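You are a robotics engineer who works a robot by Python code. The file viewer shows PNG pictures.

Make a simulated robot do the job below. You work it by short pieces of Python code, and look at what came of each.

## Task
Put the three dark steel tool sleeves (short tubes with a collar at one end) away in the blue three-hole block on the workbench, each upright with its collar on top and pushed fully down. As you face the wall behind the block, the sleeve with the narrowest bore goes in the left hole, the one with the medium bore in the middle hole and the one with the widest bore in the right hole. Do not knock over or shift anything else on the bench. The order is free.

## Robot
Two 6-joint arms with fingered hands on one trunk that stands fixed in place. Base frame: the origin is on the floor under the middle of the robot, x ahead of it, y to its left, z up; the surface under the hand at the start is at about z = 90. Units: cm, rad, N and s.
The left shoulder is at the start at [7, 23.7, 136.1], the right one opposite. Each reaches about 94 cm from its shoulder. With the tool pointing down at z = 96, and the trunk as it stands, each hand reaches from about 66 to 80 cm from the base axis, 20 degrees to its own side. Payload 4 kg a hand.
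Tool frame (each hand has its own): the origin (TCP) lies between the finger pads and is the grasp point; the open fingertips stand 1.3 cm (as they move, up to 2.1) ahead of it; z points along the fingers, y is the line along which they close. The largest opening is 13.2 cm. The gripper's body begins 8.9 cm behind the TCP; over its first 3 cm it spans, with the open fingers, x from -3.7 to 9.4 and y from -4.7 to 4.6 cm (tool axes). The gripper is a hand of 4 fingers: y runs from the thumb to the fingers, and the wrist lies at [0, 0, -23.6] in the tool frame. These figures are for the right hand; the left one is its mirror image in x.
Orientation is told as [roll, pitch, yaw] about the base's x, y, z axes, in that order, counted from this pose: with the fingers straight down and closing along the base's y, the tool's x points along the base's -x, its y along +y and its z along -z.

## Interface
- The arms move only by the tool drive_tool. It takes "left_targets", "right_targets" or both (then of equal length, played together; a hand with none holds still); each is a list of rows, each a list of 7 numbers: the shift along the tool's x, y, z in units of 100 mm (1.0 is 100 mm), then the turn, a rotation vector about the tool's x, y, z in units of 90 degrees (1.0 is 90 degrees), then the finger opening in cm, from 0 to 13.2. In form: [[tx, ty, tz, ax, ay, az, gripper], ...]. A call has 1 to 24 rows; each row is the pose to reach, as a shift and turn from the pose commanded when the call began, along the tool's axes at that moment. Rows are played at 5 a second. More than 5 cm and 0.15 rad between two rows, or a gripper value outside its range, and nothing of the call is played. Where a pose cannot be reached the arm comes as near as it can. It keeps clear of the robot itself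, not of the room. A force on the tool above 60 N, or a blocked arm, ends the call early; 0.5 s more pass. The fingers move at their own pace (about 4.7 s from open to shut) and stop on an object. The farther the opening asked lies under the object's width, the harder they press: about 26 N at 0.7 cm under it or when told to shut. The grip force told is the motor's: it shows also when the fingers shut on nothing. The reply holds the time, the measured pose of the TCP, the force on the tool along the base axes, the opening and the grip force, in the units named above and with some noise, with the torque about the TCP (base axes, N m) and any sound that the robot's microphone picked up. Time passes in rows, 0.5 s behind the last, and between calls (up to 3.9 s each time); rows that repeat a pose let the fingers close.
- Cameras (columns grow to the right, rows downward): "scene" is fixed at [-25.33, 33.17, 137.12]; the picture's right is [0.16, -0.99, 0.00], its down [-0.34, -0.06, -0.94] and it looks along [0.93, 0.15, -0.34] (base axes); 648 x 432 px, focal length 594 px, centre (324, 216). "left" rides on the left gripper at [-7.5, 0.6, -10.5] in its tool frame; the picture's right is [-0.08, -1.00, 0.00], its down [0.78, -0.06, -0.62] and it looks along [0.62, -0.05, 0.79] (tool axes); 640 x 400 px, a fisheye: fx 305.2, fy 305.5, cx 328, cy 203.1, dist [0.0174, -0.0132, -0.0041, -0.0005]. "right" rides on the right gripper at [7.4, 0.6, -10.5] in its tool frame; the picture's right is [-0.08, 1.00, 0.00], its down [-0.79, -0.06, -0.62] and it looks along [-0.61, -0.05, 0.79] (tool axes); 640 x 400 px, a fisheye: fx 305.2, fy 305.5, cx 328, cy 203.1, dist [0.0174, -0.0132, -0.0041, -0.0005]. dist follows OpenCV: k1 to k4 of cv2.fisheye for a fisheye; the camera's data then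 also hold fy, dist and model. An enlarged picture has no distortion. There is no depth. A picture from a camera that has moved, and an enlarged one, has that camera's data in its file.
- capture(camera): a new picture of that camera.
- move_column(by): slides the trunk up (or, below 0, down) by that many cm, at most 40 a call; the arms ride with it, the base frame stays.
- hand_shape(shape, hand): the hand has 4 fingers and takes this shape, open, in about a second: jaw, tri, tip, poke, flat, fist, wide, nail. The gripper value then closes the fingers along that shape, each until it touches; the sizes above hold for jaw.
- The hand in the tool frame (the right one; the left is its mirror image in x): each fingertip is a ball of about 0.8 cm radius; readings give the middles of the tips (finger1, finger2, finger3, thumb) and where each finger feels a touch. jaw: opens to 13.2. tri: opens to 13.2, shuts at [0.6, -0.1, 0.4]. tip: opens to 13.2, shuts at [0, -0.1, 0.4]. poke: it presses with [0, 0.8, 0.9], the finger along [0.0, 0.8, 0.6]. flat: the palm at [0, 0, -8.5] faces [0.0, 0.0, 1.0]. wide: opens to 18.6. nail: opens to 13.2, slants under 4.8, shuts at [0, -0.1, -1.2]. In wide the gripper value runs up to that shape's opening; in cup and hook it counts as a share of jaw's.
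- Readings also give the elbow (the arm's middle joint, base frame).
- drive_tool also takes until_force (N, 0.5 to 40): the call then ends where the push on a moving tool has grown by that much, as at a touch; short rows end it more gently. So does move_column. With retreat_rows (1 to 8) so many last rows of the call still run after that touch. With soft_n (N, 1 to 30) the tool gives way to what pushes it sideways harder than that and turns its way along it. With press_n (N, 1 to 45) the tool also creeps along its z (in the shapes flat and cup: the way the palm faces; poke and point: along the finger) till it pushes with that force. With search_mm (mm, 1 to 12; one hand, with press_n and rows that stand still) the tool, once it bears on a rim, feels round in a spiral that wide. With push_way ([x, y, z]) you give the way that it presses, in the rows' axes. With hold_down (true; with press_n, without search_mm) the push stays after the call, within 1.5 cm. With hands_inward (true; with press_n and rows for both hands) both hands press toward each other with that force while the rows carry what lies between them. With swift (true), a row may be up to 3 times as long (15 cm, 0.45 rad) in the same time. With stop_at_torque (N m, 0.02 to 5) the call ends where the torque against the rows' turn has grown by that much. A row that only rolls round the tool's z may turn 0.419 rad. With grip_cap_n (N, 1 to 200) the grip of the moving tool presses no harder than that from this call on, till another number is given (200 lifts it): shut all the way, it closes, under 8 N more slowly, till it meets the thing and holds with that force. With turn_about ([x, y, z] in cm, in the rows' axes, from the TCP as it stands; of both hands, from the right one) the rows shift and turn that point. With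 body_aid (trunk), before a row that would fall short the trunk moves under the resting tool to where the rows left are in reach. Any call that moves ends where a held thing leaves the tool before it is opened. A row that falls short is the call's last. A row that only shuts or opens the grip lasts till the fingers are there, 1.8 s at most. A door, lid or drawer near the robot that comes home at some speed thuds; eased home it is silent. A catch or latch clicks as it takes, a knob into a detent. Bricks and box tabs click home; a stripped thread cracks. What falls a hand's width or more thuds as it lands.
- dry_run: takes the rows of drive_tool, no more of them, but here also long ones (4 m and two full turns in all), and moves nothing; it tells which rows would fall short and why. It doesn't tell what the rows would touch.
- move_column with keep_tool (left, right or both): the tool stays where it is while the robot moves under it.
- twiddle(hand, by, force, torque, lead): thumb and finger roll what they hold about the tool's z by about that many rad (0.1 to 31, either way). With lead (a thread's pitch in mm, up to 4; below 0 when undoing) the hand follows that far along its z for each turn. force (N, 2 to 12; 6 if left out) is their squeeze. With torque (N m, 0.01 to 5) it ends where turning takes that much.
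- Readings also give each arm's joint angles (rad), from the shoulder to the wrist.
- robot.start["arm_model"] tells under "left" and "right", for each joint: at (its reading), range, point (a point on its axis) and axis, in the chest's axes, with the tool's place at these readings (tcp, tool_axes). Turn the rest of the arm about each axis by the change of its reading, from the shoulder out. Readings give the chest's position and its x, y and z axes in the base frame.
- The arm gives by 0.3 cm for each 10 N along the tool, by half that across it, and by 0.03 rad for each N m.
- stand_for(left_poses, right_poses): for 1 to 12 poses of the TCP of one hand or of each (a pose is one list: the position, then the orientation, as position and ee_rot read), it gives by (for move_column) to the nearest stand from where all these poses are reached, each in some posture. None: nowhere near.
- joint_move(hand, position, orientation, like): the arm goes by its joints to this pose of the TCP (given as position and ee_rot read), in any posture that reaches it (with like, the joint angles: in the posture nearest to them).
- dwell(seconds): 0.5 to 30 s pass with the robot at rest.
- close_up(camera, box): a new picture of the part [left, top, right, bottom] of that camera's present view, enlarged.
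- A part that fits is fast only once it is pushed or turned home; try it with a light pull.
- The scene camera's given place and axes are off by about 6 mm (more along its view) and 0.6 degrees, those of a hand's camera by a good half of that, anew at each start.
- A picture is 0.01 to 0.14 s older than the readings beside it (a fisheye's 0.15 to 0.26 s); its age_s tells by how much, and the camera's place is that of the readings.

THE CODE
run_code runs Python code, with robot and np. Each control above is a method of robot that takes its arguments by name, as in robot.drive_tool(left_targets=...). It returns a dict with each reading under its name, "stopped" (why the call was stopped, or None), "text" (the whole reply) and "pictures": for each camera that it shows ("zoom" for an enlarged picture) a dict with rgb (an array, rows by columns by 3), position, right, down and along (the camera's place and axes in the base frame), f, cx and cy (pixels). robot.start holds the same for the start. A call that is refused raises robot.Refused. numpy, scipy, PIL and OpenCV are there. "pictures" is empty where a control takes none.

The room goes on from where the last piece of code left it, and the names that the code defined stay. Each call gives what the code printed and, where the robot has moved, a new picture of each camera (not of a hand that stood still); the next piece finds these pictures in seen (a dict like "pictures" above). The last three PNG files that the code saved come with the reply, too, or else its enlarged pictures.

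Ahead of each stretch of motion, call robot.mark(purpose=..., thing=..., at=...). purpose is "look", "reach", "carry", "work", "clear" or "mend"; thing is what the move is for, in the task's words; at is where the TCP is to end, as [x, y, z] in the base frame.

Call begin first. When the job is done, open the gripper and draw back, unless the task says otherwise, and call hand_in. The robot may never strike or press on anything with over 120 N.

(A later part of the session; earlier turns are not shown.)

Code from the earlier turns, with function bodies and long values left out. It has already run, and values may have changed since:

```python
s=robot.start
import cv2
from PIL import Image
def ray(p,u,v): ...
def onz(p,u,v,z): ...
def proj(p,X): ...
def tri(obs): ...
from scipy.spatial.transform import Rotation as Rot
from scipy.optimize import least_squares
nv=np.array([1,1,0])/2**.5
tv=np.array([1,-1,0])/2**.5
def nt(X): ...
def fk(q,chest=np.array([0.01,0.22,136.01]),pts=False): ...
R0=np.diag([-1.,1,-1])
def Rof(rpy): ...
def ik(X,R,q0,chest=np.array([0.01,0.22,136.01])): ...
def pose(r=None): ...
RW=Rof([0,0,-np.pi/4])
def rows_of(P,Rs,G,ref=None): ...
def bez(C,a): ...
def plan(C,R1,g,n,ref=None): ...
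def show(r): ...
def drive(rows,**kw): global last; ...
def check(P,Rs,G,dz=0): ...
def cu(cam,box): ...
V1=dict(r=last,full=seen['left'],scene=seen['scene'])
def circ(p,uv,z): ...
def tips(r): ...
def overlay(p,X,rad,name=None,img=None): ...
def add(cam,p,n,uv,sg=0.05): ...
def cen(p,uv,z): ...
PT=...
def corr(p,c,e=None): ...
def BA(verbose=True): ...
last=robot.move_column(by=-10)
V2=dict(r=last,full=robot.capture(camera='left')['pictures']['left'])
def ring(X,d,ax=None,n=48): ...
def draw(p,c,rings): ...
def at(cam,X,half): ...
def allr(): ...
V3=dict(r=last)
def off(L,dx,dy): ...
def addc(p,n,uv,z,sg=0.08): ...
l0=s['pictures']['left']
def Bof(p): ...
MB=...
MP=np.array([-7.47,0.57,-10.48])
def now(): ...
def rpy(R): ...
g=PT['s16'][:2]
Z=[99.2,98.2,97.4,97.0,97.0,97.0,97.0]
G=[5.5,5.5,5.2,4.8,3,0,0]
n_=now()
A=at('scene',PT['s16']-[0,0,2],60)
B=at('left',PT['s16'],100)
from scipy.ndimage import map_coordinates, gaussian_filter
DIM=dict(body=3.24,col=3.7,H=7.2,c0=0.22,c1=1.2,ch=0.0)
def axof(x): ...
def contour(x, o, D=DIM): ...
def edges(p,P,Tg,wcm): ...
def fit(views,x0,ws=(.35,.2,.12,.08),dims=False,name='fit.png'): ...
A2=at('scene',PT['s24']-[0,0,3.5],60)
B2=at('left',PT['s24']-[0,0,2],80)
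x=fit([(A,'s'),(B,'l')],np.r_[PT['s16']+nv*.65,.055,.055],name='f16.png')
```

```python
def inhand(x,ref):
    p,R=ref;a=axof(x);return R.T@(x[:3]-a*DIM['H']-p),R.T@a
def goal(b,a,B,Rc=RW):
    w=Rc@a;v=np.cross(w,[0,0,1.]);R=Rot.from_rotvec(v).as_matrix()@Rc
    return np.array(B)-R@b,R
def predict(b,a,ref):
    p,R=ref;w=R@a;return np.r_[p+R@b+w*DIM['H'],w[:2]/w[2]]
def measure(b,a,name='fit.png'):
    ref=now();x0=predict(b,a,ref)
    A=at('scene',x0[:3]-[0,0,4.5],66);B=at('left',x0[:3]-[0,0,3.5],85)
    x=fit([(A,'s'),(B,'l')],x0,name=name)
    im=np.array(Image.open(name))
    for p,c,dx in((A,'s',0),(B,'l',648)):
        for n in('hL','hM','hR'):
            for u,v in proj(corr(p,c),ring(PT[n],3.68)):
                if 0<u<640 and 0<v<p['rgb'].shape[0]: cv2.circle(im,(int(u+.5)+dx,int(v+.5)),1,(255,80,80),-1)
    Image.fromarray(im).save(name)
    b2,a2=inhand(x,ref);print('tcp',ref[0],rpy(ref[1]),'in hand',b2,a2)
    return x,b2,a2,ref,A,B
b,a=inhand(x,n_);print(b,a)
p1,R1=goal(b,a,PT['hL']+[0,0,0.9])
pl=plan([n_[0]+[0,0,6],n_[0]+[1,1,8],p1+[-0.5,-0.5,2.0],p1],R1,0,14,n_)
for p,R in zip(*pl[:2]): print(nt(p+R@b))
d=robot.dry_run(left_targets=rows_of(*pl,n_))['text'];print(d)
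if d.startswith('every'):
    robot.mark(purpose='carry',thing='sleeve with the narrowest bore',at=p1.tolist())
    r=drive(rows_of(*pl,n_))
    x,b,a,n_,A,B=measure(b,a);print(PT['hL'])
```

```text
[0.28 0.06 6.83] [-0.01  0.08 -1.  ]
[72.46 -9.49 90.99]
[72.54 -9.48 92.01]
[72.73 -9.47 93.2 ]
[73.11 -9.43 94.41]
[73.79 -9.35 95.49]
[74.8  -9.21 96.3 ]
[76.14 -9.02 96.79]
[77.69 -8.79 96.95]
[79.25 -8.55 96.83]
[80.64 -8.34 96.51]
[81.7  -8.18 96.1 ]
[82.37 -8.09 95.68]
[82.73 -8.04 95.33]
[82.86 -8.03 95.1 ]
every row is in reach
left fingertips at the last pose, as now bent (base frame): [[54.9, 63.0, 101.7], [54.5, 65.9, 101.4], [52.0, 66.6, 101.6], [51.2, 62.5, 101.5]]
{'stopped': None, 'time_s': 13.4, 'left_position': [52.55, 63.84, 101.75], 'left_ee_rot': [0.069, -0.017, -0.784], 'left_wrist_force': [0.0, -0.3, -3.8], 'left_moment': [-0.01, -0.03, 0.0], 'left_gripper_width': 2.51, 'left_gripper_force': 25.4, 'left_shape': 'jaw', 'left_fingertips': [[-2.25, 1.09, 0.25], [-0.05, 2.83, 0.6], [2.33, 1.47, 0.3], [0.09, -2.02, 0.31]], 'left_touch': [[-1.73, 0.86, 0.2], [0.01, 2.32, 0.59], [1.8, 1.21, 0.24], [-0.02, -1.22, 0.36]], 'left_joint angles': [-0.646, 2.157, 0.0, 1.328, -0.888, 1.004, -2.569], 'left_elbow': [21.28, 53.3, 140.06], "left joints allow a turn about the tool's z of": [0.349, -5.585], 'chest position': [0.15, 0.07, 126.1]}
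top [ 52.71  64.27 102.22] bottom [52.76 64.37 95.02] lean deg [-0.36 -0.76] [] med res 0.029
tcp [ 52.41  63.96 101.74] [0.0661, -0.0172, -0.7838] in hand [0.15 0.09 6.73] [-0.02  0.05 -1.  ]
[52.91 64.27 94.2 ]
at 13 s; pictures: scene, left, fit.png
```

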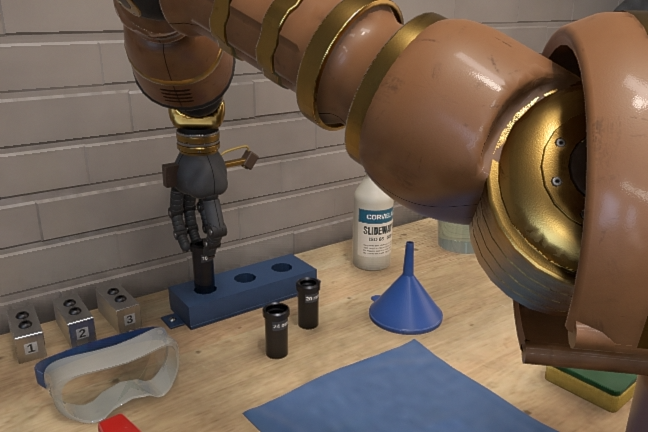

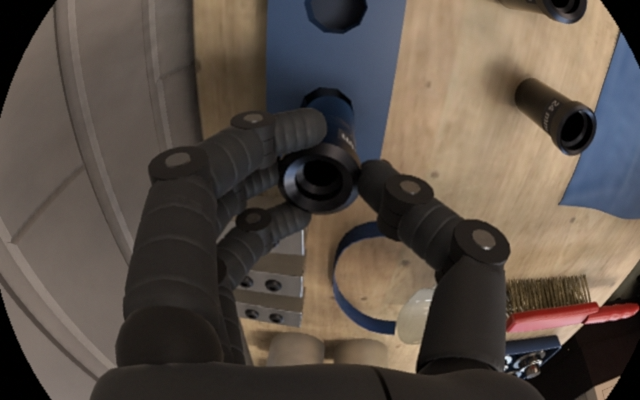

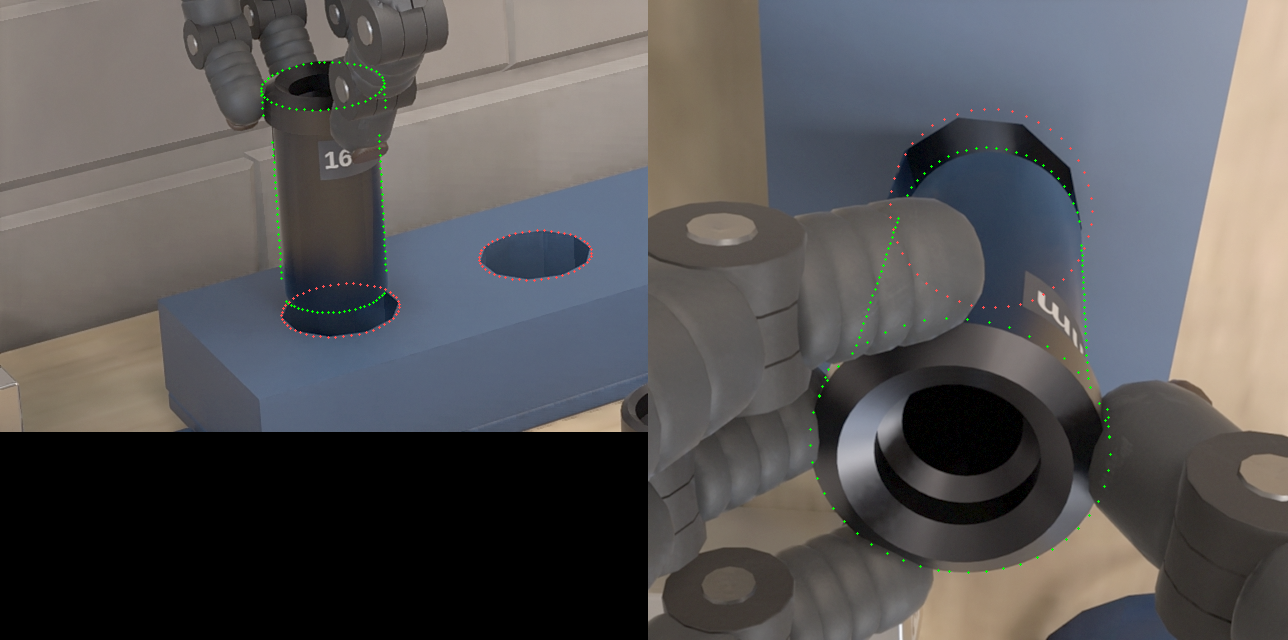

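```python
ud=PT['hR']-PT['hL'];ud[2]=0;ud/=np.linalg.norm(ud);un=np.cross([0,0,1],ud)
def holeedges():
    P=[];Tg=[]
    for n in('hL','hM','hR'):
        for k in range(10):
            t=k*np.pi/5;e=np.cos(t)*ud+np.sin(t)*un;tt=np.cross([0,0,1],e)
            for s_ in(-.35,0,.35): P.append(PT[n]+1.745*e+s_*tt);Tg.append(tt)
    return np.array(P),np.array(Tg)
def shifted(p,d): q=dict(p);q['position']=p['position']+d;return q
def lock(pics):
    P,Tg=holeedges();d=np.zeros(3)
    for w in(.35,.2,.1,.06):
        V=[corr(p,'l') for p in pics];E=[edges(shifted(p,d),P,Tg,w) for p in V]
        f=lambda d: np.concatenate([((proj(shifted(p,d),P[e[:,0].astype(int)])-e[:,1:3])*e[:,3:5]).sum(1)/e[:,5] for p,e in zip(V,E) if len(e)]+[d*[.05,.05,.3]])
        r=least_squares(f,d,loss='cauchy',f_scale=w/3);d=r.x
    print('cam shift',d,np.median(abs(r.fun)).round(3),len(r.fun));return d
def measure(b,a,hole,name='fit.png'):
    ref=now();x0=predict(b,a,ref)
    A=at('scene',x0[:3]-[0,0,4.5],60);B=at('left',x0[:3]-[0,0,3.5],85);C=cu('left',[260,0,400,140])
    d=lock([B,C]);B=shifted(B,d)
    x=fit([(A,'s'),(B,'l')],x0,name=name)
    im=np.array(Image.open(name))
    for p,c,dx in((A,'s',0),(B,'l',648)):
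        for u,v in proj(corr(p,c),holeedges()[0]):
            if 0<u<640 and 0<v<p['rgb'].shape[0]: cv2.circle(im,(int(u+.5)+dx,int(v+.5)),1,(255,80,80),-1)
    Image.fromarray(im).save(name)
    b2,a2=inhand(x,ref);print('tcp',ref[0],rpy(ref[1]),'in hand',b2,a2,'hole-bottom',PT[hole]-(ref[0]+ref[1]@b2))
    return x,b2,a2,ref
x,b,a,n_=measure(b,a,'hL')
```

```text
cam shift [ 0.   -0.21  0.19] 0.009 60
top [ 52.64  64.18 102.27] bottom [52.67 64.22 95.07] lean deg [-0.19 -0.31] [] med res 0.017
tcp [ 52.41  63.96 101.74] [0.0661, -0.0172, -0.7838] in hand [ 0.11 -0.08  6.68] [-0.02  0.06 -1.  ] hole-bottom [ 0.24  0.06 -0.87]
at 13 s; pictures: fit.png
```

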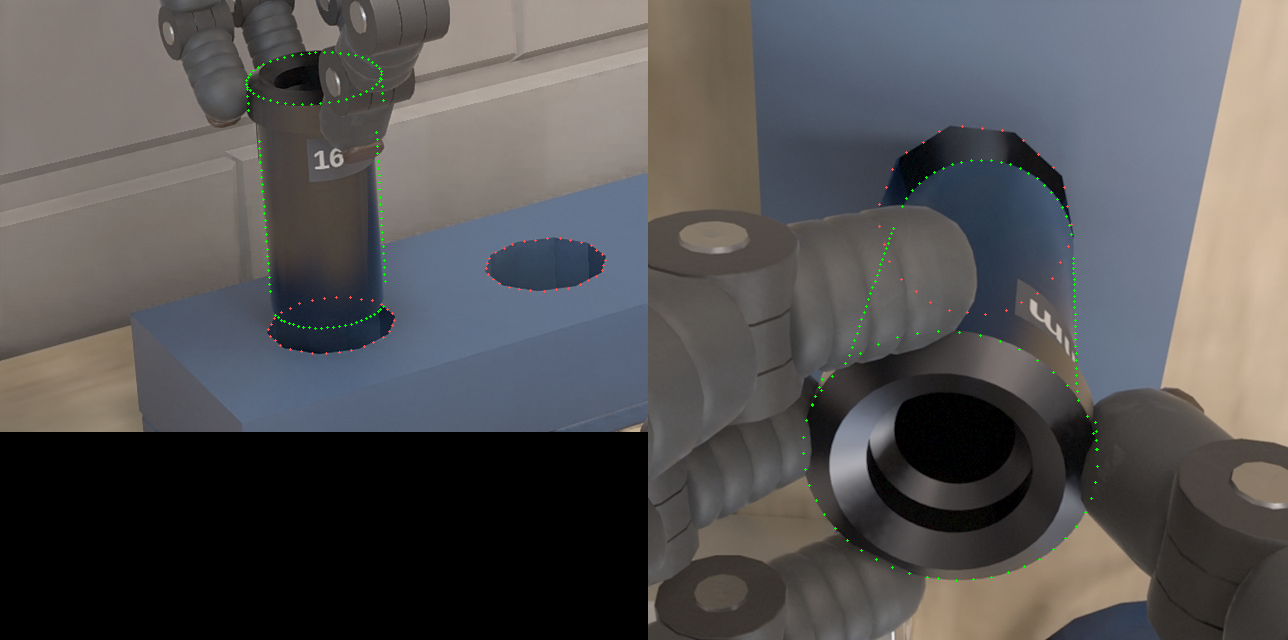

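```python
def insert(dxy,R1,depth,thing,uf=9):
    p0,Rc=n_;B0=p0+Rc@b
    D=[0.2,0.45]+list(np.arange(0.8,depth+.01,0.45))
    P=[B0+np.r_[dxy,-d]-R1@b for d in D]
    robot.mark(purpose='carry',thing=thing,at=P[-1].tolist())
    r=drive(rows_of(P,[R1]*len(P),[0]*len(P),n_),until_force=uf)
    p,R=now();print('tcp',p,rpy(R),'bottom',p+R@b)
insert([0.2,0.02],n_[1],5.4,'sleeve with the narrowest bore')
A=at('scene',PT['hL']+[0,0,1],54);Image.fromarray(draw(A,'s',[contour(predict(b,a,now()),A['position'])[0]])).save('a.png')
```

```text
{'stopped': "stopped in row 13 (left hand): the force on the tool changed by as much as was asked; the commanded pose now lies on the row's line, as far along as the tool got", 'time_s': 16.5, 'left_position': [52.77, 63.95, 97.87], 'left_ee_rot': [0.076, -0.014, -0.782], 'left_wrist_force': [-0.4, 0.0, -0.1], 'left_moment': [-0.01, 0.02, 0.01], 'left_gripper_width': 2.46, 'left_gripper_force': 25.1, 'left_shape': 'jaw', 'left_fingertips': [[-2.37, 1.09, 0.33], [-0.01, 2.69, 0.61], [2.28, 1.36, 0.27], [-0.01, -2.11, 0.32]], 'left_touch': [[-1.59, 0.88, 0.25], [-0.01, 2.12, 0.46], [1.78, 1.13, 0.31], [0.12, -1.36, 0.28]], 'left_joint angles': [-0.757, 2.175, 0.0, 1.311, -0.834, 0.906, -2.594], 'left_elbow': [23.32, 52.93, 138.97], "left joints allow a turn about the tool's z of": [0.349, -5.585], 'chest position': [-0.05, 0.05, 126.01], 'stopped in row 13 (left hand)': "the force on the tool changed by as much as was asked; the commanded pose now lies on the row's line, as far along as the tool got"}
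tcp [52.56 63.89 97.73] [0.073, -0.0176, -0.7818] bottom [52.85 64.18 91.06]
at 16 s; pictures: scene, left, a.png
```

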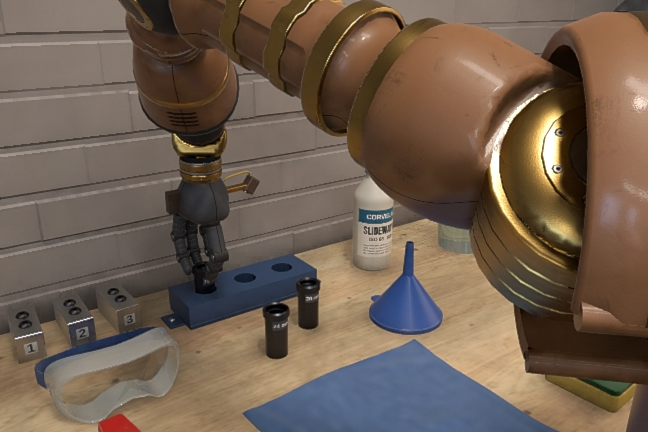

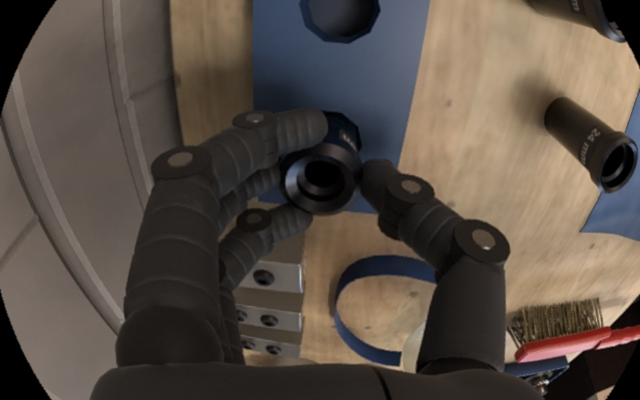

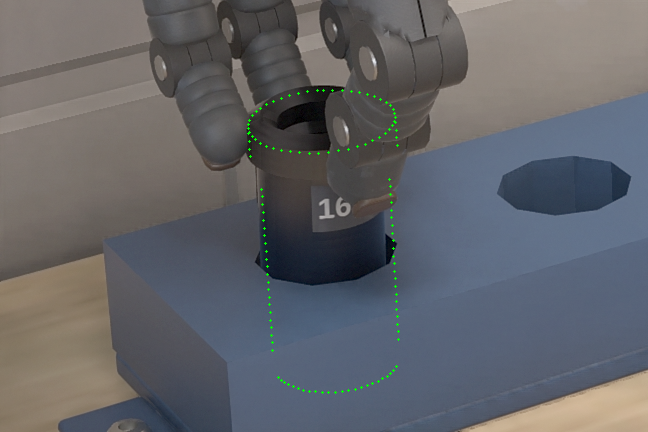

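```python
def depth(p,rim,bot):
    p=corr(p,'l');X=onz(p,*rim,PT['hM'][2]);o,d=ray(p,*bot)
    t=((X-o)[:2]@d[:2])/(d[:2]@d[:2]);Y=o+t*d;return round(X[2]-Y[2],2),round(np.linalg.norm((X-Y)[:2]),2)
for rim,bot in zip(off([(779,20),(798,154),(875,280)],640,0),off([(966,84),(973,191),(1029,296)],640,0)): print(depth(V3['hM'],rim,bot))
for rim,bot in zip([(293,324),(304,391),(351,458)],[(407,324),(413,381),(450,439)]): print(depth(V2['hR'],rim,bot))
C=cu('left',[290,0,390,60]);Image.fromarray(draw(C,'l',[])).save('c.png')
x,b,a,n_=measure(b,a,'hL')
```

```text
(np.float64(3.19), np.float64(0.01))
(np.float64(3.19), np.float64(0.01))
(np.float64(3.18), np.float64(0.03))
(np.float64(3.16), np.float64(0.05))
(np.float64(3.19), np.float64(0.02))
(np.float64(3.19), np.float64(0.01))
cam shift [ 0.07  0.09 -0.02] 0.011 48
top [52.91 64.27 98.21] bottom [52.69 64.26 91.01] lean deg [1.72 0.1 ] [] med res 0.023
tcp [52.56 63.89 97.73] [0.073, -0.0176, -0.7818] in hand [ 0.28 -0.13  6.72] [-0.04  0.1  -0.99] hole-bottom [0.22 0.01 3.18]
at 16 s; pictures: c.png, fit.png
```

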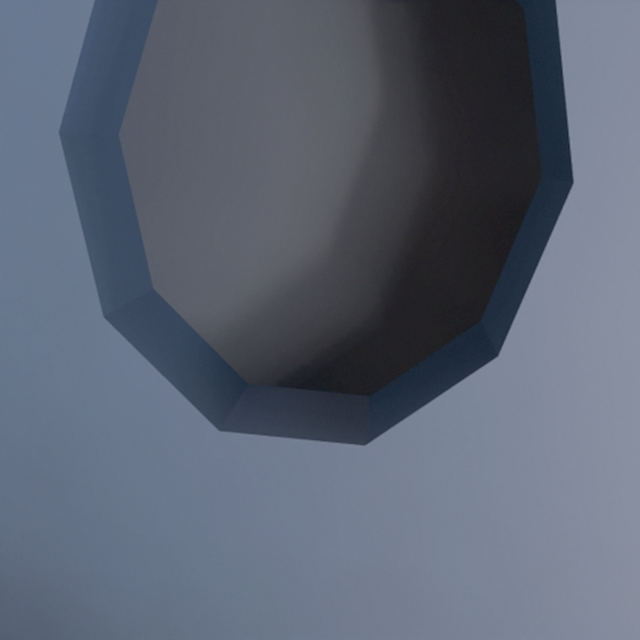

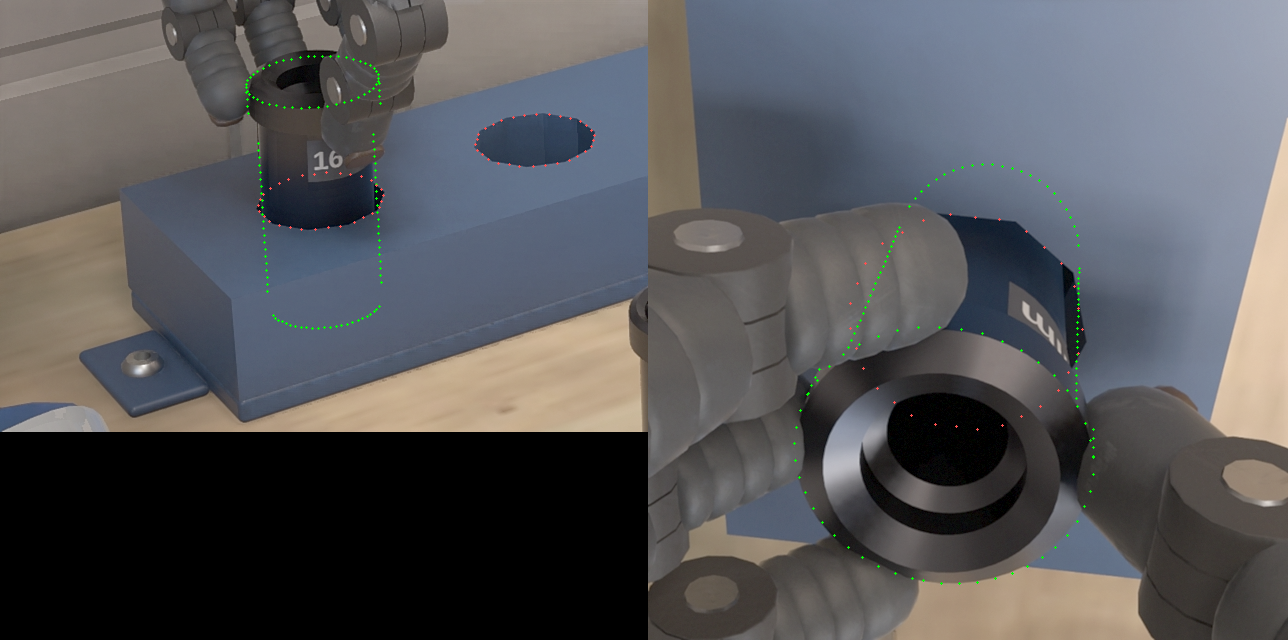

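```python
def release(thing):
    ref=now();p0,Rc=ref
    robot.mark(purpose='clear',thing=thing,at=(p0+[0,0,3.3]).tolist())
    P=[p0,p0+[0,0,.4],p0+[0,0,1.3],p0+[0,0,2.4],p0+[0,0,3.3]]
    return drive(rows_of(P,[Rc]*5,[5.8]*5,ref))
r=release('sleeve with the narrowest bore')
if r['stopped'] is None or r['left_position'][2]>100.5:
    n_=now();g=(PT['s20']-0.4*nv)[:2]+[.05,-.03]
    pl=plan([n_[0]+[0,-3,2],np.r_[g,104],np.r_[g,103],np.r_[g,100.5],np.r_[g,97.0]],RW,5.8,14,n_)
    print(np.array(pl[0]))
    d=robot.dry_run(left_targets=rows_of(*pl,n_))['text'];print(d)
    if d.startswith('every'):
        robot.mark(purpose='reach',thing='sleeve with the medium bore',at=pl[0][-1].tolist())
        r=drive(rows_of(*pl,n_));n_=now();print(n_[0],rpy(n_[1]),g)
```

```text
{'stopped': None, 'time_s': 18.9, 'left_position': [52.81, 63.77, 101.04], 'left_ee_rot': [0.077, -0.017, -0.784], 'left_wrist_force': [0.1, 0.8, -0.4], 'left_moment': [0.01, 0.02, -0.02], 'left_gripper_width': 5.78, 'left_gripper_force': 0.0, 'left_shape': 'jaw', 'left_fingertips': [[-2.29, 3.7, 0.48], [0.02, 3.75, 0.49], [2.32, 3.76, 0.5], [0.05, -3.81, 0.3]], 'left_joint angles': [-0.674, 2.164, 0.0, 1.323, -0.874, 0.977, -2.574], 'left_elbow': [21.77, 53.29, 139.52], "left joints allow a turn about the tool's z of": [0.349, -5.585], 'chest position': [-0.03, 0.06, 126.02]}
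[[ 52.67  63.42 101.35]
 [ 52.63  62.27 101.77]
 [ 52.53  60.37 102.23]
 [ 52.38  57.8  102.66]
 [ 52.19  54.92 102.93]
 [ 52.01  52.22 102.96]
 [ 51.86  50.08 102.68]
 [ 51.76  48.66 102.11]
 [ 51.71  47.9  101.27]
 [ 51.68  47.58 100.28]
 [ 51.68  47.47  99.25]
 [ 51.67  47.45  98.29]
 [ 51.67  47.45  97.52]
 [ 51.67  47.45  97.  ]]
every row is in reach
left fingertips at the last pose, as now bent (base frame): [[55.9, 48.4, 96.5], [54.3, 50.0, 96.5], [52.7, 51.7, 96.5], [49.0, 44.7, 96.7]]
{'stopped': None, 'time_s': 22.1, 'left_position': [51.64, 47.47, 96.94], 'left_ee_rot': [0.001, 0.006, -0.791], 'left_wrist_force': [1.0, 0.3, 0.1], 'left_moment': [0.0, 0.03, -0.01], 'left_gripper_width': 5.78, 'left_gripper_force': 0.2, 'left_shape': 'jaw', 'left_fingertips': [[-2.29, 3.7, 0.48], [0.02, 3.75, 0.49], [2.32, 3.76, 0.5], [0.05, -3.81, 0.3]], 'left_joint angles': [-0.714, 2.386, 0.0, 1.702, -0.853, 0.77, -2.227], 'left_elbow': [26.44, 48.31, 143.61], "left joints allow a turn about the tool's z of": [0.698, -5.236], 'chest position': [-0.01, 0.05, 125.96]}
[51.63 47.53 96.77] [-0.0009, 0.0057, -0.7904] [51.67 47.45]
at 22 s; pictures: scene, left
```

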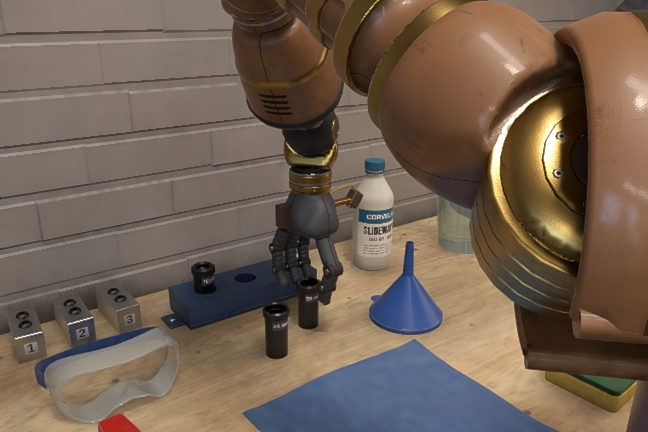

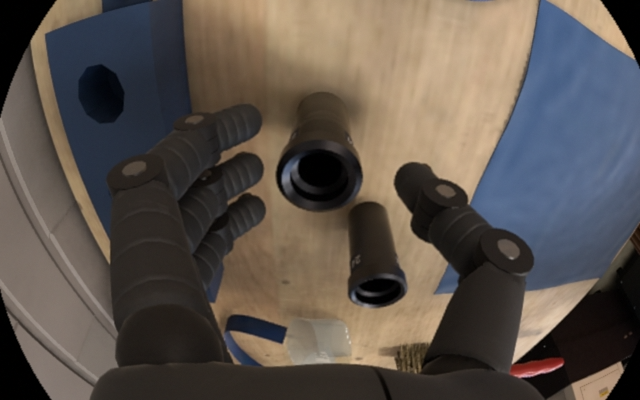

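```python
robot.mark(purpose='reach',thing='sleeve with the medium bore',at=n_[0].tolist())
r=drive([[0,0,0,0,0,0,0]],grip_cap_n=25)
n_=now();print(n_[0],rpy(n_[1]))
A=at('scene',PT['s20']-[0,0,3],60);B=at('left',PT['s20']-[0,0,2],90)
x=fit([(A,'s'),(B,'l')],np.r_[PT['s20']+.1*nv,0,0]);b,a=inhand(x,n_);print(b,a)
```

```text
{'stopped': None, 'time_s': 25.4, 'left_position': [51.59, 47.46, 96.94], 'left_ee_rot': [0.0, 0.005, -0.792], 'left_wrist_force': [0.1, -0.1, 0.1], 'left_mean force': [0.37, 0.2, 0.29], 'left_moment': [0.01, -0.01, -0.04], 'left_gripper_width': 2.04, 'left_gripper_force': 17.7, 'left_shape': 'jaw', 'left_fingertips': [[-2.31, 0.41, 0.34], [0.06, 2.84, 0.52], [2.19, 1.01, 0.64], [-0.02, -2.15, 0.22]], 'left_touch': [[-1.75, 0.58, 0.32], [0.06, 2.18, 0.49], [1.78, 0.68, 0.47], [0.05, -1.52, 0.29]], 'left_joint angles': [-0.714, 2.384, 0.0, 1.703, -0.855, 0.768, -2.224], 'left_elbow': [26.44, 48.31, 143.61], "left joints allow a turn about the tool's z of": [0.698, -5.236], 'chest position': [-0.05, 0.06, 125.96]}
[51.5  47.55 96.87] [0.0002, 0.0062, -0.7902]
top [51.8  47.76 97.44] bottom [51.82 47.61 90.24] lean deg [-0.15  1.17] [] med res 0.022
[-0.22  0.27  6.63] [ 0.02  0.01 -1.  ]
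at 25 s; pictures: scene, left, fit.png
```

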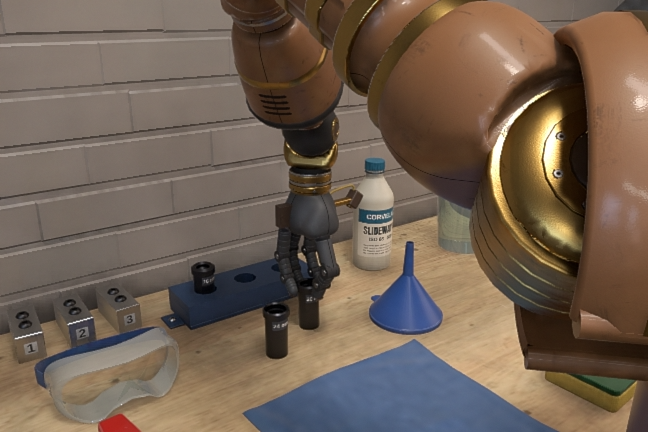

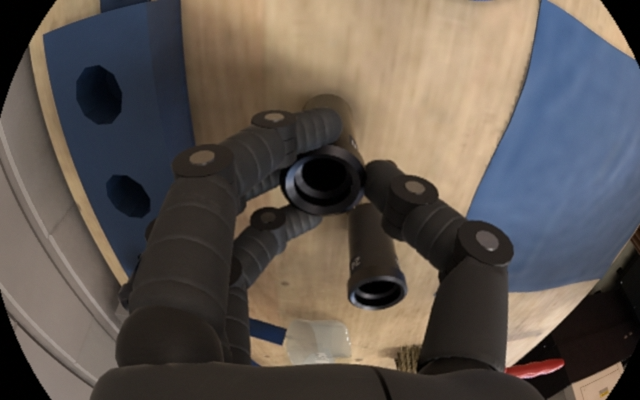

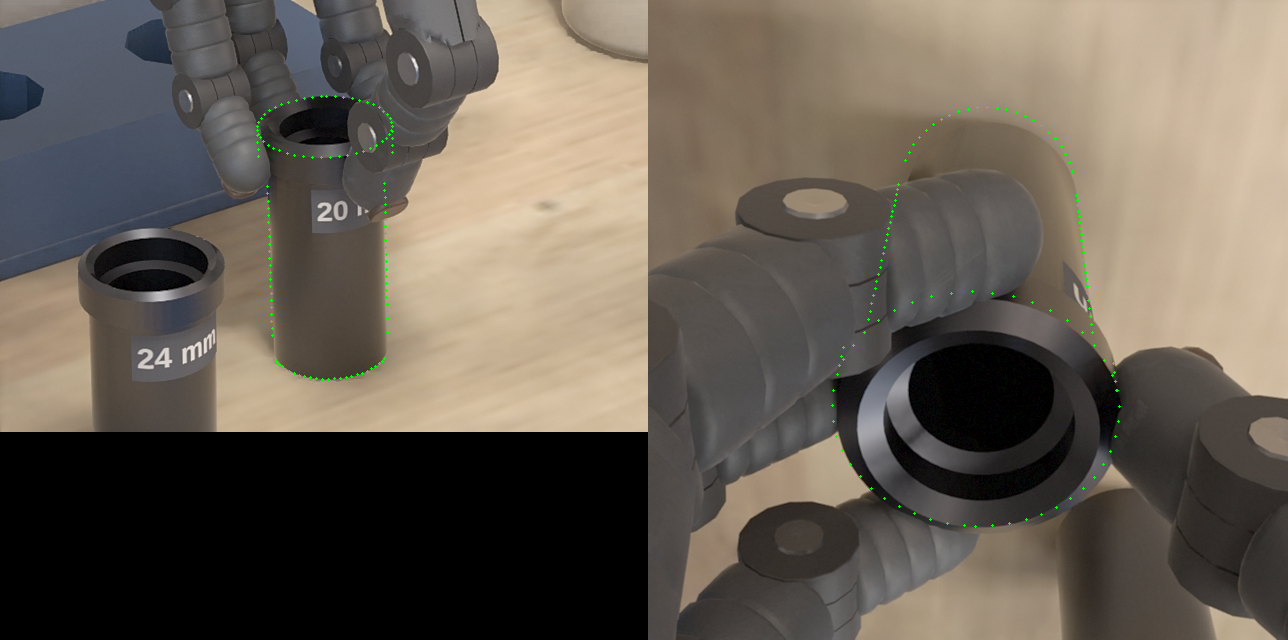

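```python
b=np.array([-0.08,0.27,6.63]);a=np.array([0.005,0.01,-1.]);a/=np.linalg.norm(a)
p1,R1=goal(b,a,PT['hM']+[0,0,0.9])
pl=plan([n_[0]+[0,0,6],n_[0]+[1,2,7.5],p1+[-0.4,-0.7,2.0],p1],R1,0,14,n_)
print(np.array([nt(p+R@b) for p,R in zip(*pl[:2])]))
d=robot.dry_run(left_targets=rows_of(*pl,n_))['text'];print(d)
if d.startswith('every'):
    robot.mark(purpose='carry',thing='sleeve with the medium bore',at=p1.tolist())
    r=drive(rows_of(*pl,n_))
    x,b,a,n_=measure(b,a,'hM')
```

```text
[[70.33  2.83 90.94]
 [70.41  2.81 91.94]
 [70.63  2.74 93.1 ]
 [71.1   2.58 94.27]
 [71.94  2.32 95.3 ]
 [73.19  1.92 96.08]
 [74.84  1.4  96.57]
 [76.72  0.81 96.75]
 [78.61  0.22 96.67]
 [80.26 -0.3  96.41]
 [81.51 -0.69 96.05]
 [82.29 -0.92 95.66]
 [82.68 -1.04 95.33]
 [82.82 -1.08 95.09]]
every row is in reach
left fingertips at the last pose, as now bent (base frame): [[59.6, 57.7, 101.4], [59.6, 61.0, 101.3], [56.7, 61.3, 101.2], [56.1, 57.5, 101.5]]
{'stopped': None, 'time_s': 28.7, 'left_position': [57.69, 58.91, 101.81], 'left_ee_rot': [0.012, 0.006, -0.781], 'left_wrist_force': [0.1, -0.3, -2.2], 'left_moment': [-0.03, 0.04, -0.02], 'left_gripper_width': 1.97, 'left_gripper_force': 24.6, 'left_shape': 'jaw', 'left_fingertips': [[-2.23, 0.45, 0.5], [0.06, 2.84, 0.52], [2.27, 0.82, 0.58], [-0.02, -2.12, 0.16]], 'left_touch': [[-1.77, 0.58, 0.43], [0.02, 2.07, 0.46], [1.76, 0.72, 0.5], [-0.13, -1.41, 0.28]], 'left_joint angles': [-0.852, 2.393, 0.0, 1.192, -0.564, 1.014, -2.646], 'left_elbow': [29.01, 48.11, 140.81], "left joints allow a turn about the tool's z of": [0.349, -5.585], 'chest position': [-0.01, 0.08, 125.96]}
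cam shift [-0.   -0.17  0.04] 0.01 76
top [ 57.85  59.12 102.33] bottom [57.55 59.08 95.14] lean deg [2.32 0.35] [] med res 0.024
tcp [ 57.55  59.   101.75] [0.009, 0.0041, -0.7822] in hand [0.02 0.   6.61] [-0.02  0.04 -1.  ] hole-bottom [ 0.24  0.25 -0.94]
at 29 s; pictures: scene, left, fit.png
```

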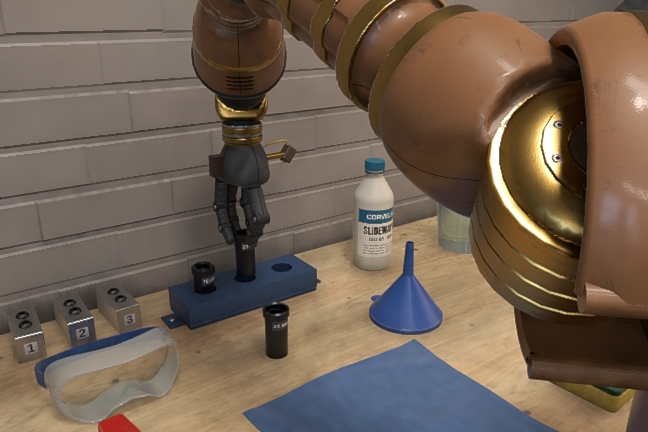

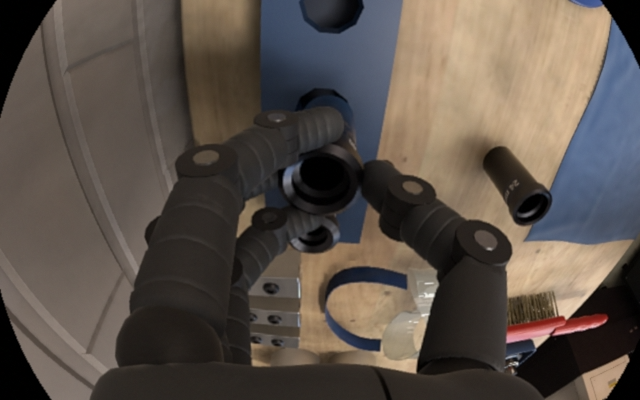

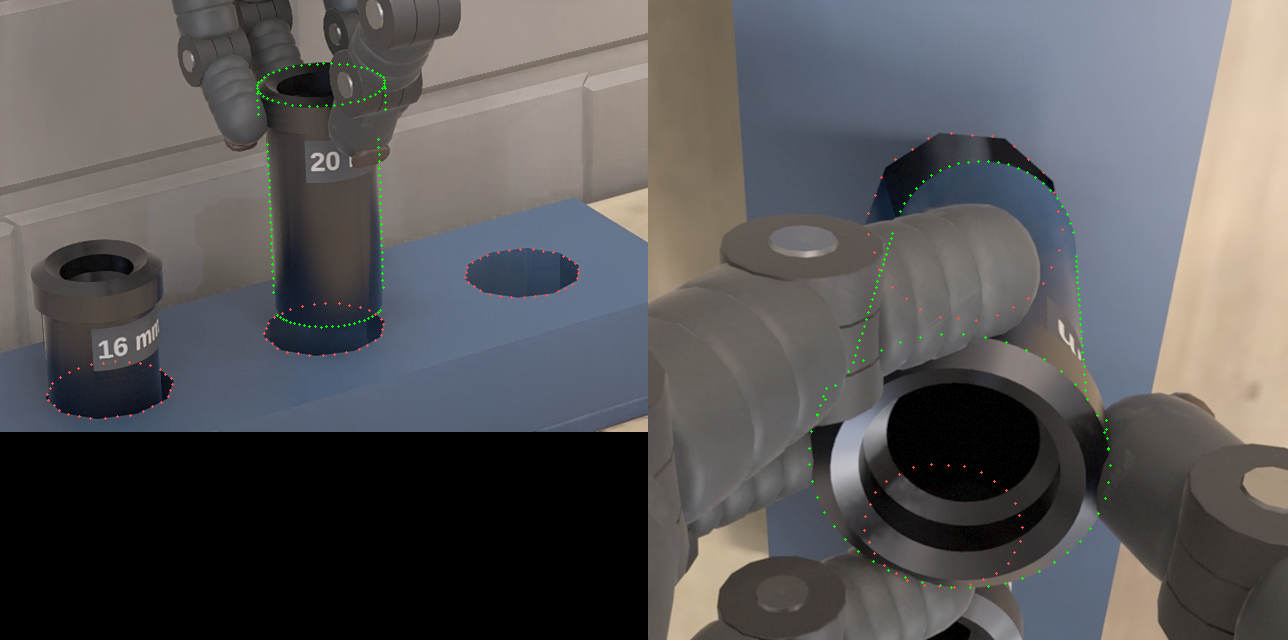

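```python
_,R1=goal(b,a,PT['hM'],n_[1])
insert([0.23,0.24],R1,5.4,'sleeve with the medium bore')
x,b2,a2,n_=measure(b,a,'hM')
```

```text
{'stopped': "stopped in row 13 (left hand): the force on the tool changed by as much as was asked; the commanded pose now lies on the row's line, as far along as the tool got", 'time_s': 31.9, 'left_position': [57.8, 59.22, 97.55], 'left_ee_rot': [0.048, -0.022, -0.784], 'left_wrist_force': [0.6, -0.5, -0.3], 'left_moment': [0.01, -0.01, -0.01], 'left_gripper_width': 1.98, 'left_gripper_force': 25.1, 'left_shape': 'jaw', 'left_fingertips': [[-2.23, 0.45, 0.5], [0.0, 2.69, 0.39], [2.27, 0.82, 0.58], [-0.08, -2.09, 0.25]], 'left_touch': [[-1.84, 0.51, 0.34], [0.07, 2.14, 0.42], [1.74, 0.65, 0.48], [-0.09, -1.5, 0.27]], 'left_joint angles': [-0.909, 2.37, 0.0, 1.227, -0.564, 0.881, -2.648], 'left_elbow': [29.19, 48.98, 139.3], "left joints allow a turn about the tool's z of": [0.349, -5.585], 'chest position': [-0.02, 0.03, 125.95], 'stopped in row 13 (left hand)': "the force on the tool changed by as much as was asked; the commanded pose now lies on the row's line, as far along as the tool got"}
tcp [57.62 59.25 97.5 ] [0.0459, -0.0252, -0.7815] bottom [57.94 59.37 90.9 ]
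cam shift [-0.06 -0.15 -0.06] 0.007 44
top [57.89 59.32 98.23] bottom [58.   59.29 91.03] lean deg [-0.83  0.31] [] med res 0.019
tcp [57.62 59.25 97.5 ] [0.0459, -0.0252, -0.7815] in hand [-0.08 -0.01  6.48] [-0.01  0.04 -1.  ] hole-bottom [-0.2   0.04  3.16]
at 32 s; pictures: scene, left, fit.png
```

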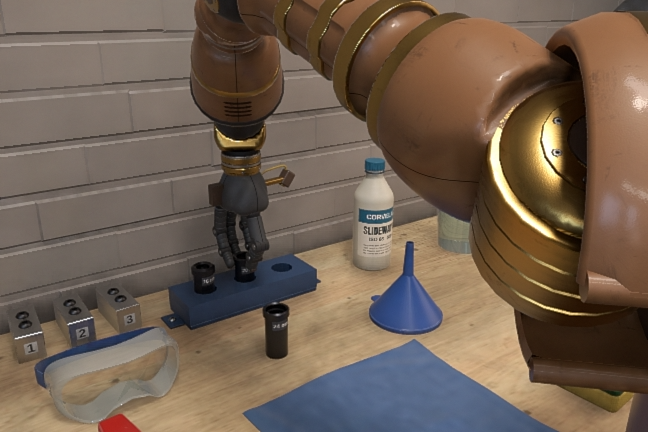

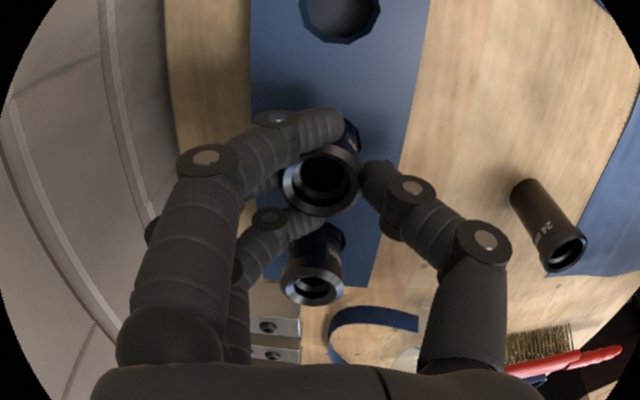

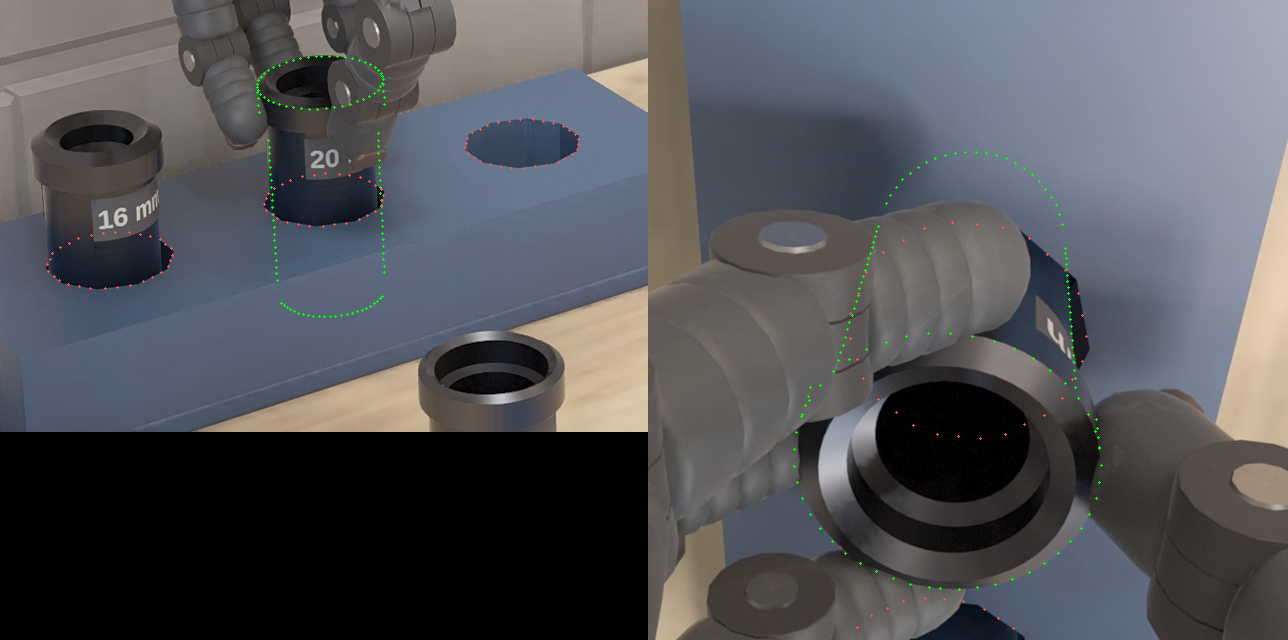

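```python
for lean in (0,3,5):
  for l2 in (0,2.5):
    RL=RW@Rot.from_rotvec([0,-np.radians(lean),0]).as_matrix()
    RL=Rot.from_rotvec(tv*np.radians(l2)).as_matrix()@RL
    out=[ik(np.r_[PT['hR'][:2]-.3*nv[:2],z],RL,last['left_joint angles'],np.array(last['chest position']))[0] for z in(102,97)]
    P=[np.r_[PT['hR'][:2]+[.2,-.4],z] for z in (103,97,96.3)]
    print(lean,l2,nt(RL[:,2]),out,robot.dry_run(left_targets=rows_of(P,[RL]*3,[5]*3,n_))['text'].split('\n')[0])
```

```text
0 0 [ 0.  0. -1.] [array([-0.97,  2.55,  0.  ,  1.07, -0.37,  1.05, -2.67]), array([-1.07,  2.56,  0.  ,  1.06, -0.33,  0.97, -2.69])] left hand would fall short: row 3 (row 3: joint 2 at its end (1 is at the shoulder); short by 0.8 cm and 0.0 rad; another posture of the arm reaches the last pose; with body_aid the robot looks for a place from which the rows are in reach)
0 2.5 [ 0.04  0.   -1.  ] [array([-0.94,  2.55,  0.  ,  1.14, -0.43,  0.98, -2.62]), array([-1.04,  2.55,  0.  ,  1.12, -0.38,  0.9 , -2.65])] every row is in reach
3 0 [-0.    0.05 -1.  ] [array([-0.95,  2.53,  0.  ,  1.09, -0.34,  1.02, -2.7 ]), array([-1.05,  2.53,  0.  ,  1.08, -0.3 ,  0.94, -2.73])] every row is in reach
3 2.5 [ 0.04  0.05 -1.  ] [array([-0.92,  2.52,  0.  ,  1.16, -0.4 ,  0.95, -2.65]), array([-1.02,  2.52,  0.  ,  1.14, -0.35,  0.87, -2.68])] every row is in reach
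5 0 [-0.    0.09 -1.  ] [array([-0.94,  2.51,  0.  ,  1.11, -0.33,  1.  , -2.72]), array([-1.04,  2.51,  0.  ,  1.09, -0.27,  0.92, -2.75])] every row is in reach
5 2.5 [ 0.04  0.09 -1.  ] [array([-0.9 ,  2.5 ,  0.  ,  1.17, -0.38,  0.93, -2.68]), array([-1.01,  2.5 ,  0.  ,  1.16, -0.33,  0.85, -2.71])] every row is in reach
at 32 s; pictures: scene
```

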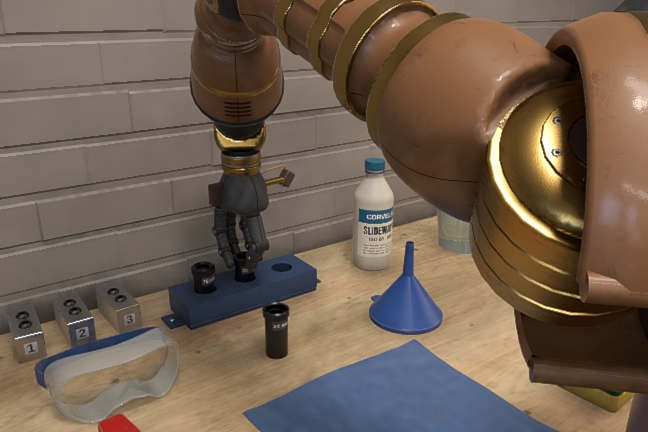

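```python
RL=RW@Rot.from_rotvec([0,-np.radians(4),0]).as_matrix()
r=release('sleeve with the medium bore')
if r['left_position'][2]>100.4:
    n_=now();g=(PT['s24']-0.4*nv)[:2]+[.03,-.01]
    pl=plan([n_[0]+[-2,-1,2],np.r_[g,104],np.r_[g,103],np.r_[g,100.5],np.r_[g,97.0]],RL,5.8,14,n_)
    check(*pl)
    d=robot.dry_run(left_targets=rows_of(*pl,n_))['text'];print(d)
    if d.startswith('every'):
        robot.mark(purpose='reach',thing='sleeve with the widest bore',at=pl[0][-1].tolist())
        r=drive(rows_of(*pl,n_));n_=now();print(n_[0],rpy(n_[1]),g)
```

```text
{'stopped': None, 'time_s': 34.6, 'left_position': [57.47, 59.3, 100.86], 'left_ee_rot': [0.048, -0.024, -0.784], 'left_wrist_force': [0.2, -0.7, 0.2], 'left_moment': [-0.02, -0.01, -0.02], 'left_gripper_width': 5.82, 'left_gripper_force': 0.0, 'left_shape': 'jaw', 'left_fingertips': [[-2.3, 3.71, 0.51], [-0.04, 3.62, 0.51], [2.33, 3.63, 0.48], [-0.04, -3.83, 0.39]], 'left_joint angles': [-0.833, 2.36, 0.0, 1.241, -0.606, 0.941, -2.625], 'left_elbow': [27.99, 48.89, 140.97], "left joints allow a turn about the tool's z of": [0.349, -5.585], 'chest position': [-0.05, 0.04, 125.96]}
[ 57.06  59.03 101.08] [-0.81  2.35  0.    1.26 -0.62  0.95 -2.61] 0.0
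[ 56.16  58.5  101.51] [-0.76  2.33  0.    1.31 -0.68  0.95 -2.57] 0.0
[ 54.57  57.53 102.  ] [-0.68  2.28  0.    1.41 -0.77  0.95 -2.5 ] 0.0
[ 52.37  56.15 102.47] [-0.58  2.21  0.    1.53 -0.91  0.97 -2.4 ] 0.0
[ 49.86  54.56 102.79] [-0.45  2.11  0.    1.65 -1.07  1.03 -2.27] 0.0
[ 47.46  53.04 102.87] [-0.32  1.98  0.    1.77 -1.23  1.13 -2.16] 0.0
[ 45.55  51.81 102.63] [-0.18  1.81  0.    1.85 -1.38  1.28 -2.07] 0.0
[ 44.28  51.   102.08] [-0.01  1.57  0.    1.9  -1.57  1.51 -2.03] 0.21
[ 43.6   50.55 101.27] [-0.03  1.57  0.    1.91 -1.57  1.5  -2.01] 0.66
[ 43.3   50.36 100.28] [-0.06  1.57  0.    1.92 -1.57  1.47 -2.01] 0.84
[43.21 50.3  99.25] [-0.09  1.57  0.    1.91 -1.58  1.45 -2.01] 0.87
[43.19 50.29 98.29] [-0.12  1.57  0.    1.91 -1.58  1.42 -2.02] 0.82
[43.19 50.29 97.52] [-0.14  1.57  0.    1.91 -1.59  1.39 -2.02] 0.76
[43.19 50.29 97.  ] [-0.15  1.57  0.    1.91 -1.59  1.38 -2.02] 0.72
left hand would fall short: row 9, 10, 11, 12, 13, 14 (row 9: the arm can't take that pose from this posture; short by 1.2 cm and 0.0 rad; the last pose is in reach with the trunk moved by 5.0 cm; with body_aid the robot looks for a place from which the rows are in reach)
left fingertips at the last pose, as now bent (base frame): [[47.6, 51.2, 96.6], [46.0, 52.9, 96.5], [44.4, 54.5, 96.3], [40.7, 47.6, 96.7]]
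at 35 s; pictures: scene, left
```

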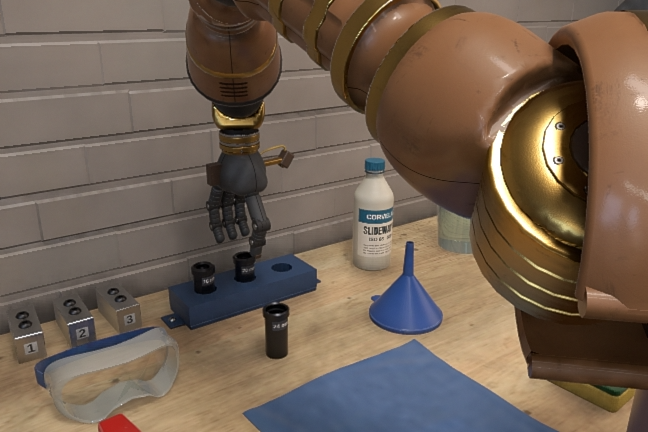

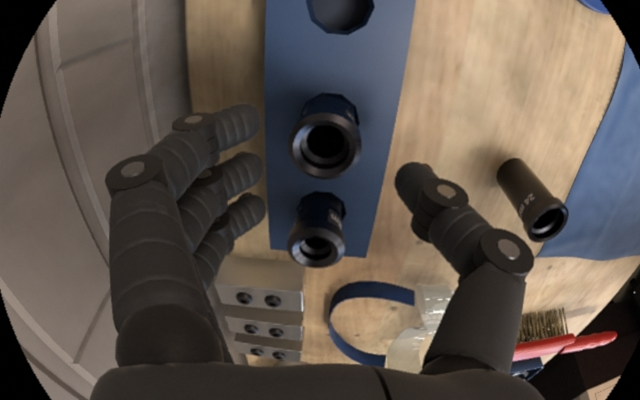

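```python
n_=now();g=(PT['s24']-0.33*nv)[:2]+[.05,-.01]
pl=plan([n_[0]+[-2,-1,2],np.r_[g+[1,.5],103.5],np.r_[g,102],np.r_[g,100.5],np.r_[g,97.0]],RW,5.8,14,n_)
check(*pl)
d=robot.dry_run(left_targets=rows_of(*pl,n_))['text'];print(d)
if d.startswith('every'):
    robot.mark(purpose='reach',thing='sleeve with the widest bore',at=pl[0][-1].tolist())
    r=drive(rows_of(*pl,n_));n_=now();print(n_[0],rpy(n_[1]),g)
```

```text
[ 57.07  59.03 101.08] [-0.81  2.35  0.    1.26 -0.62  0.95 -2.61] 0.0
[ 56.21  58.52 101.48] [-0.77  2.33  0.    1.31 -0.67  0.95 -2.57] 0.0
[ 54.71  57.6  101.92] [-0.7   2.29  0.    1.4  -0.76  0.95 -2.5 ] 0.0
[ 52.62  56.28 102.29] [-0.6   2.23  0.    1.51 -0.89  0.97 -2.4 ] 0.0
[ 50.2   54.74 102.5 ] [-0.49  2.15  0.    1.63 -1.04  1.01 -2.28] 0.0
[ 47.85  53.24 102.46] [-0.38  2.05  0.    1.74 -1.18  1.09 -2.17] 0.0
[ 45.92  52.01 102.16] [-0.29  1.93  0.    1.83 -1.31  1.18 -2.09] 0.0
[ 44.58  51.16 101.62] [-0.21  1.82  0.    1.89 -1.41  1.28 -2.03] 0.0
[ 43.8   50.67 100.88] [-0.16  1.73  0.    1.92 -1.49  1.36 -2.  ] 0.0
[ 43.43  50.44 100.02] [-0.15  1.68  0.    1.93 -1.52  1.38 -1.99] 0.0
[43.3  50.36 99.11] [-0.18  1.7   0.    1.93 -1.52  1.35 -1.99] 0.0
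[43.26 50.34 98.24] [-0.23  1.73  0.    1.92 -1.51  1.3  -1.99] 0.0
[43.26 50.34 97.51] [-0.27  1.76  0.    1.92 -1.49  1.25 -1.99] 0.0
[43.26 50.34 97.  ] [-0.3   1.78  0.    1.92 -1.48  1.22 -2.  ] 0.0
every row is in reach
left fingertips at the last pose, as now bent (base frame): [[47.7, 51.3, 96.4], [46.0, 52.9, 96.4], [44.4, 54.6, 96.4], [40.7, 47.6, 96.7]]
{'stopped': None, 'time_s': 38.1, 'left_position': [43.39, 50.29, 96.87], 'left_ee_rot': [-0.004, 0.004, -0.783], 'left_wrist_force': [-0.6, 0.8, -0.4], 'left_moment': [-0.02, 0.01, -0.01], 'left_gripper_width': 5.82, 'left_gripper_force': 0.1, 'left_shape': 'jaw', 'left_fingertips': [[-2.3, 3.71, 0.51], [-0.04, 3.62, 0.51], [2.33, 3.63, 0.48], [-0.04, -3.83, 0.39]], 'left_joint angles': [-0.319, 1.799, 0.0, 1.911, -1.464, 1.199, -1.997], 'left_elbow': [12.56, 58.67, 132.87], "left joints allow a turn about the tool's z of": [0.873, -4.887], 'chest position': [-0.03, 0.01, 125.96]}
[43.27 50.37 96.92] [-0.0039, 0.0058, -0.7828] [43.26 50.34]
at 38 s; pictures: scene, left
```

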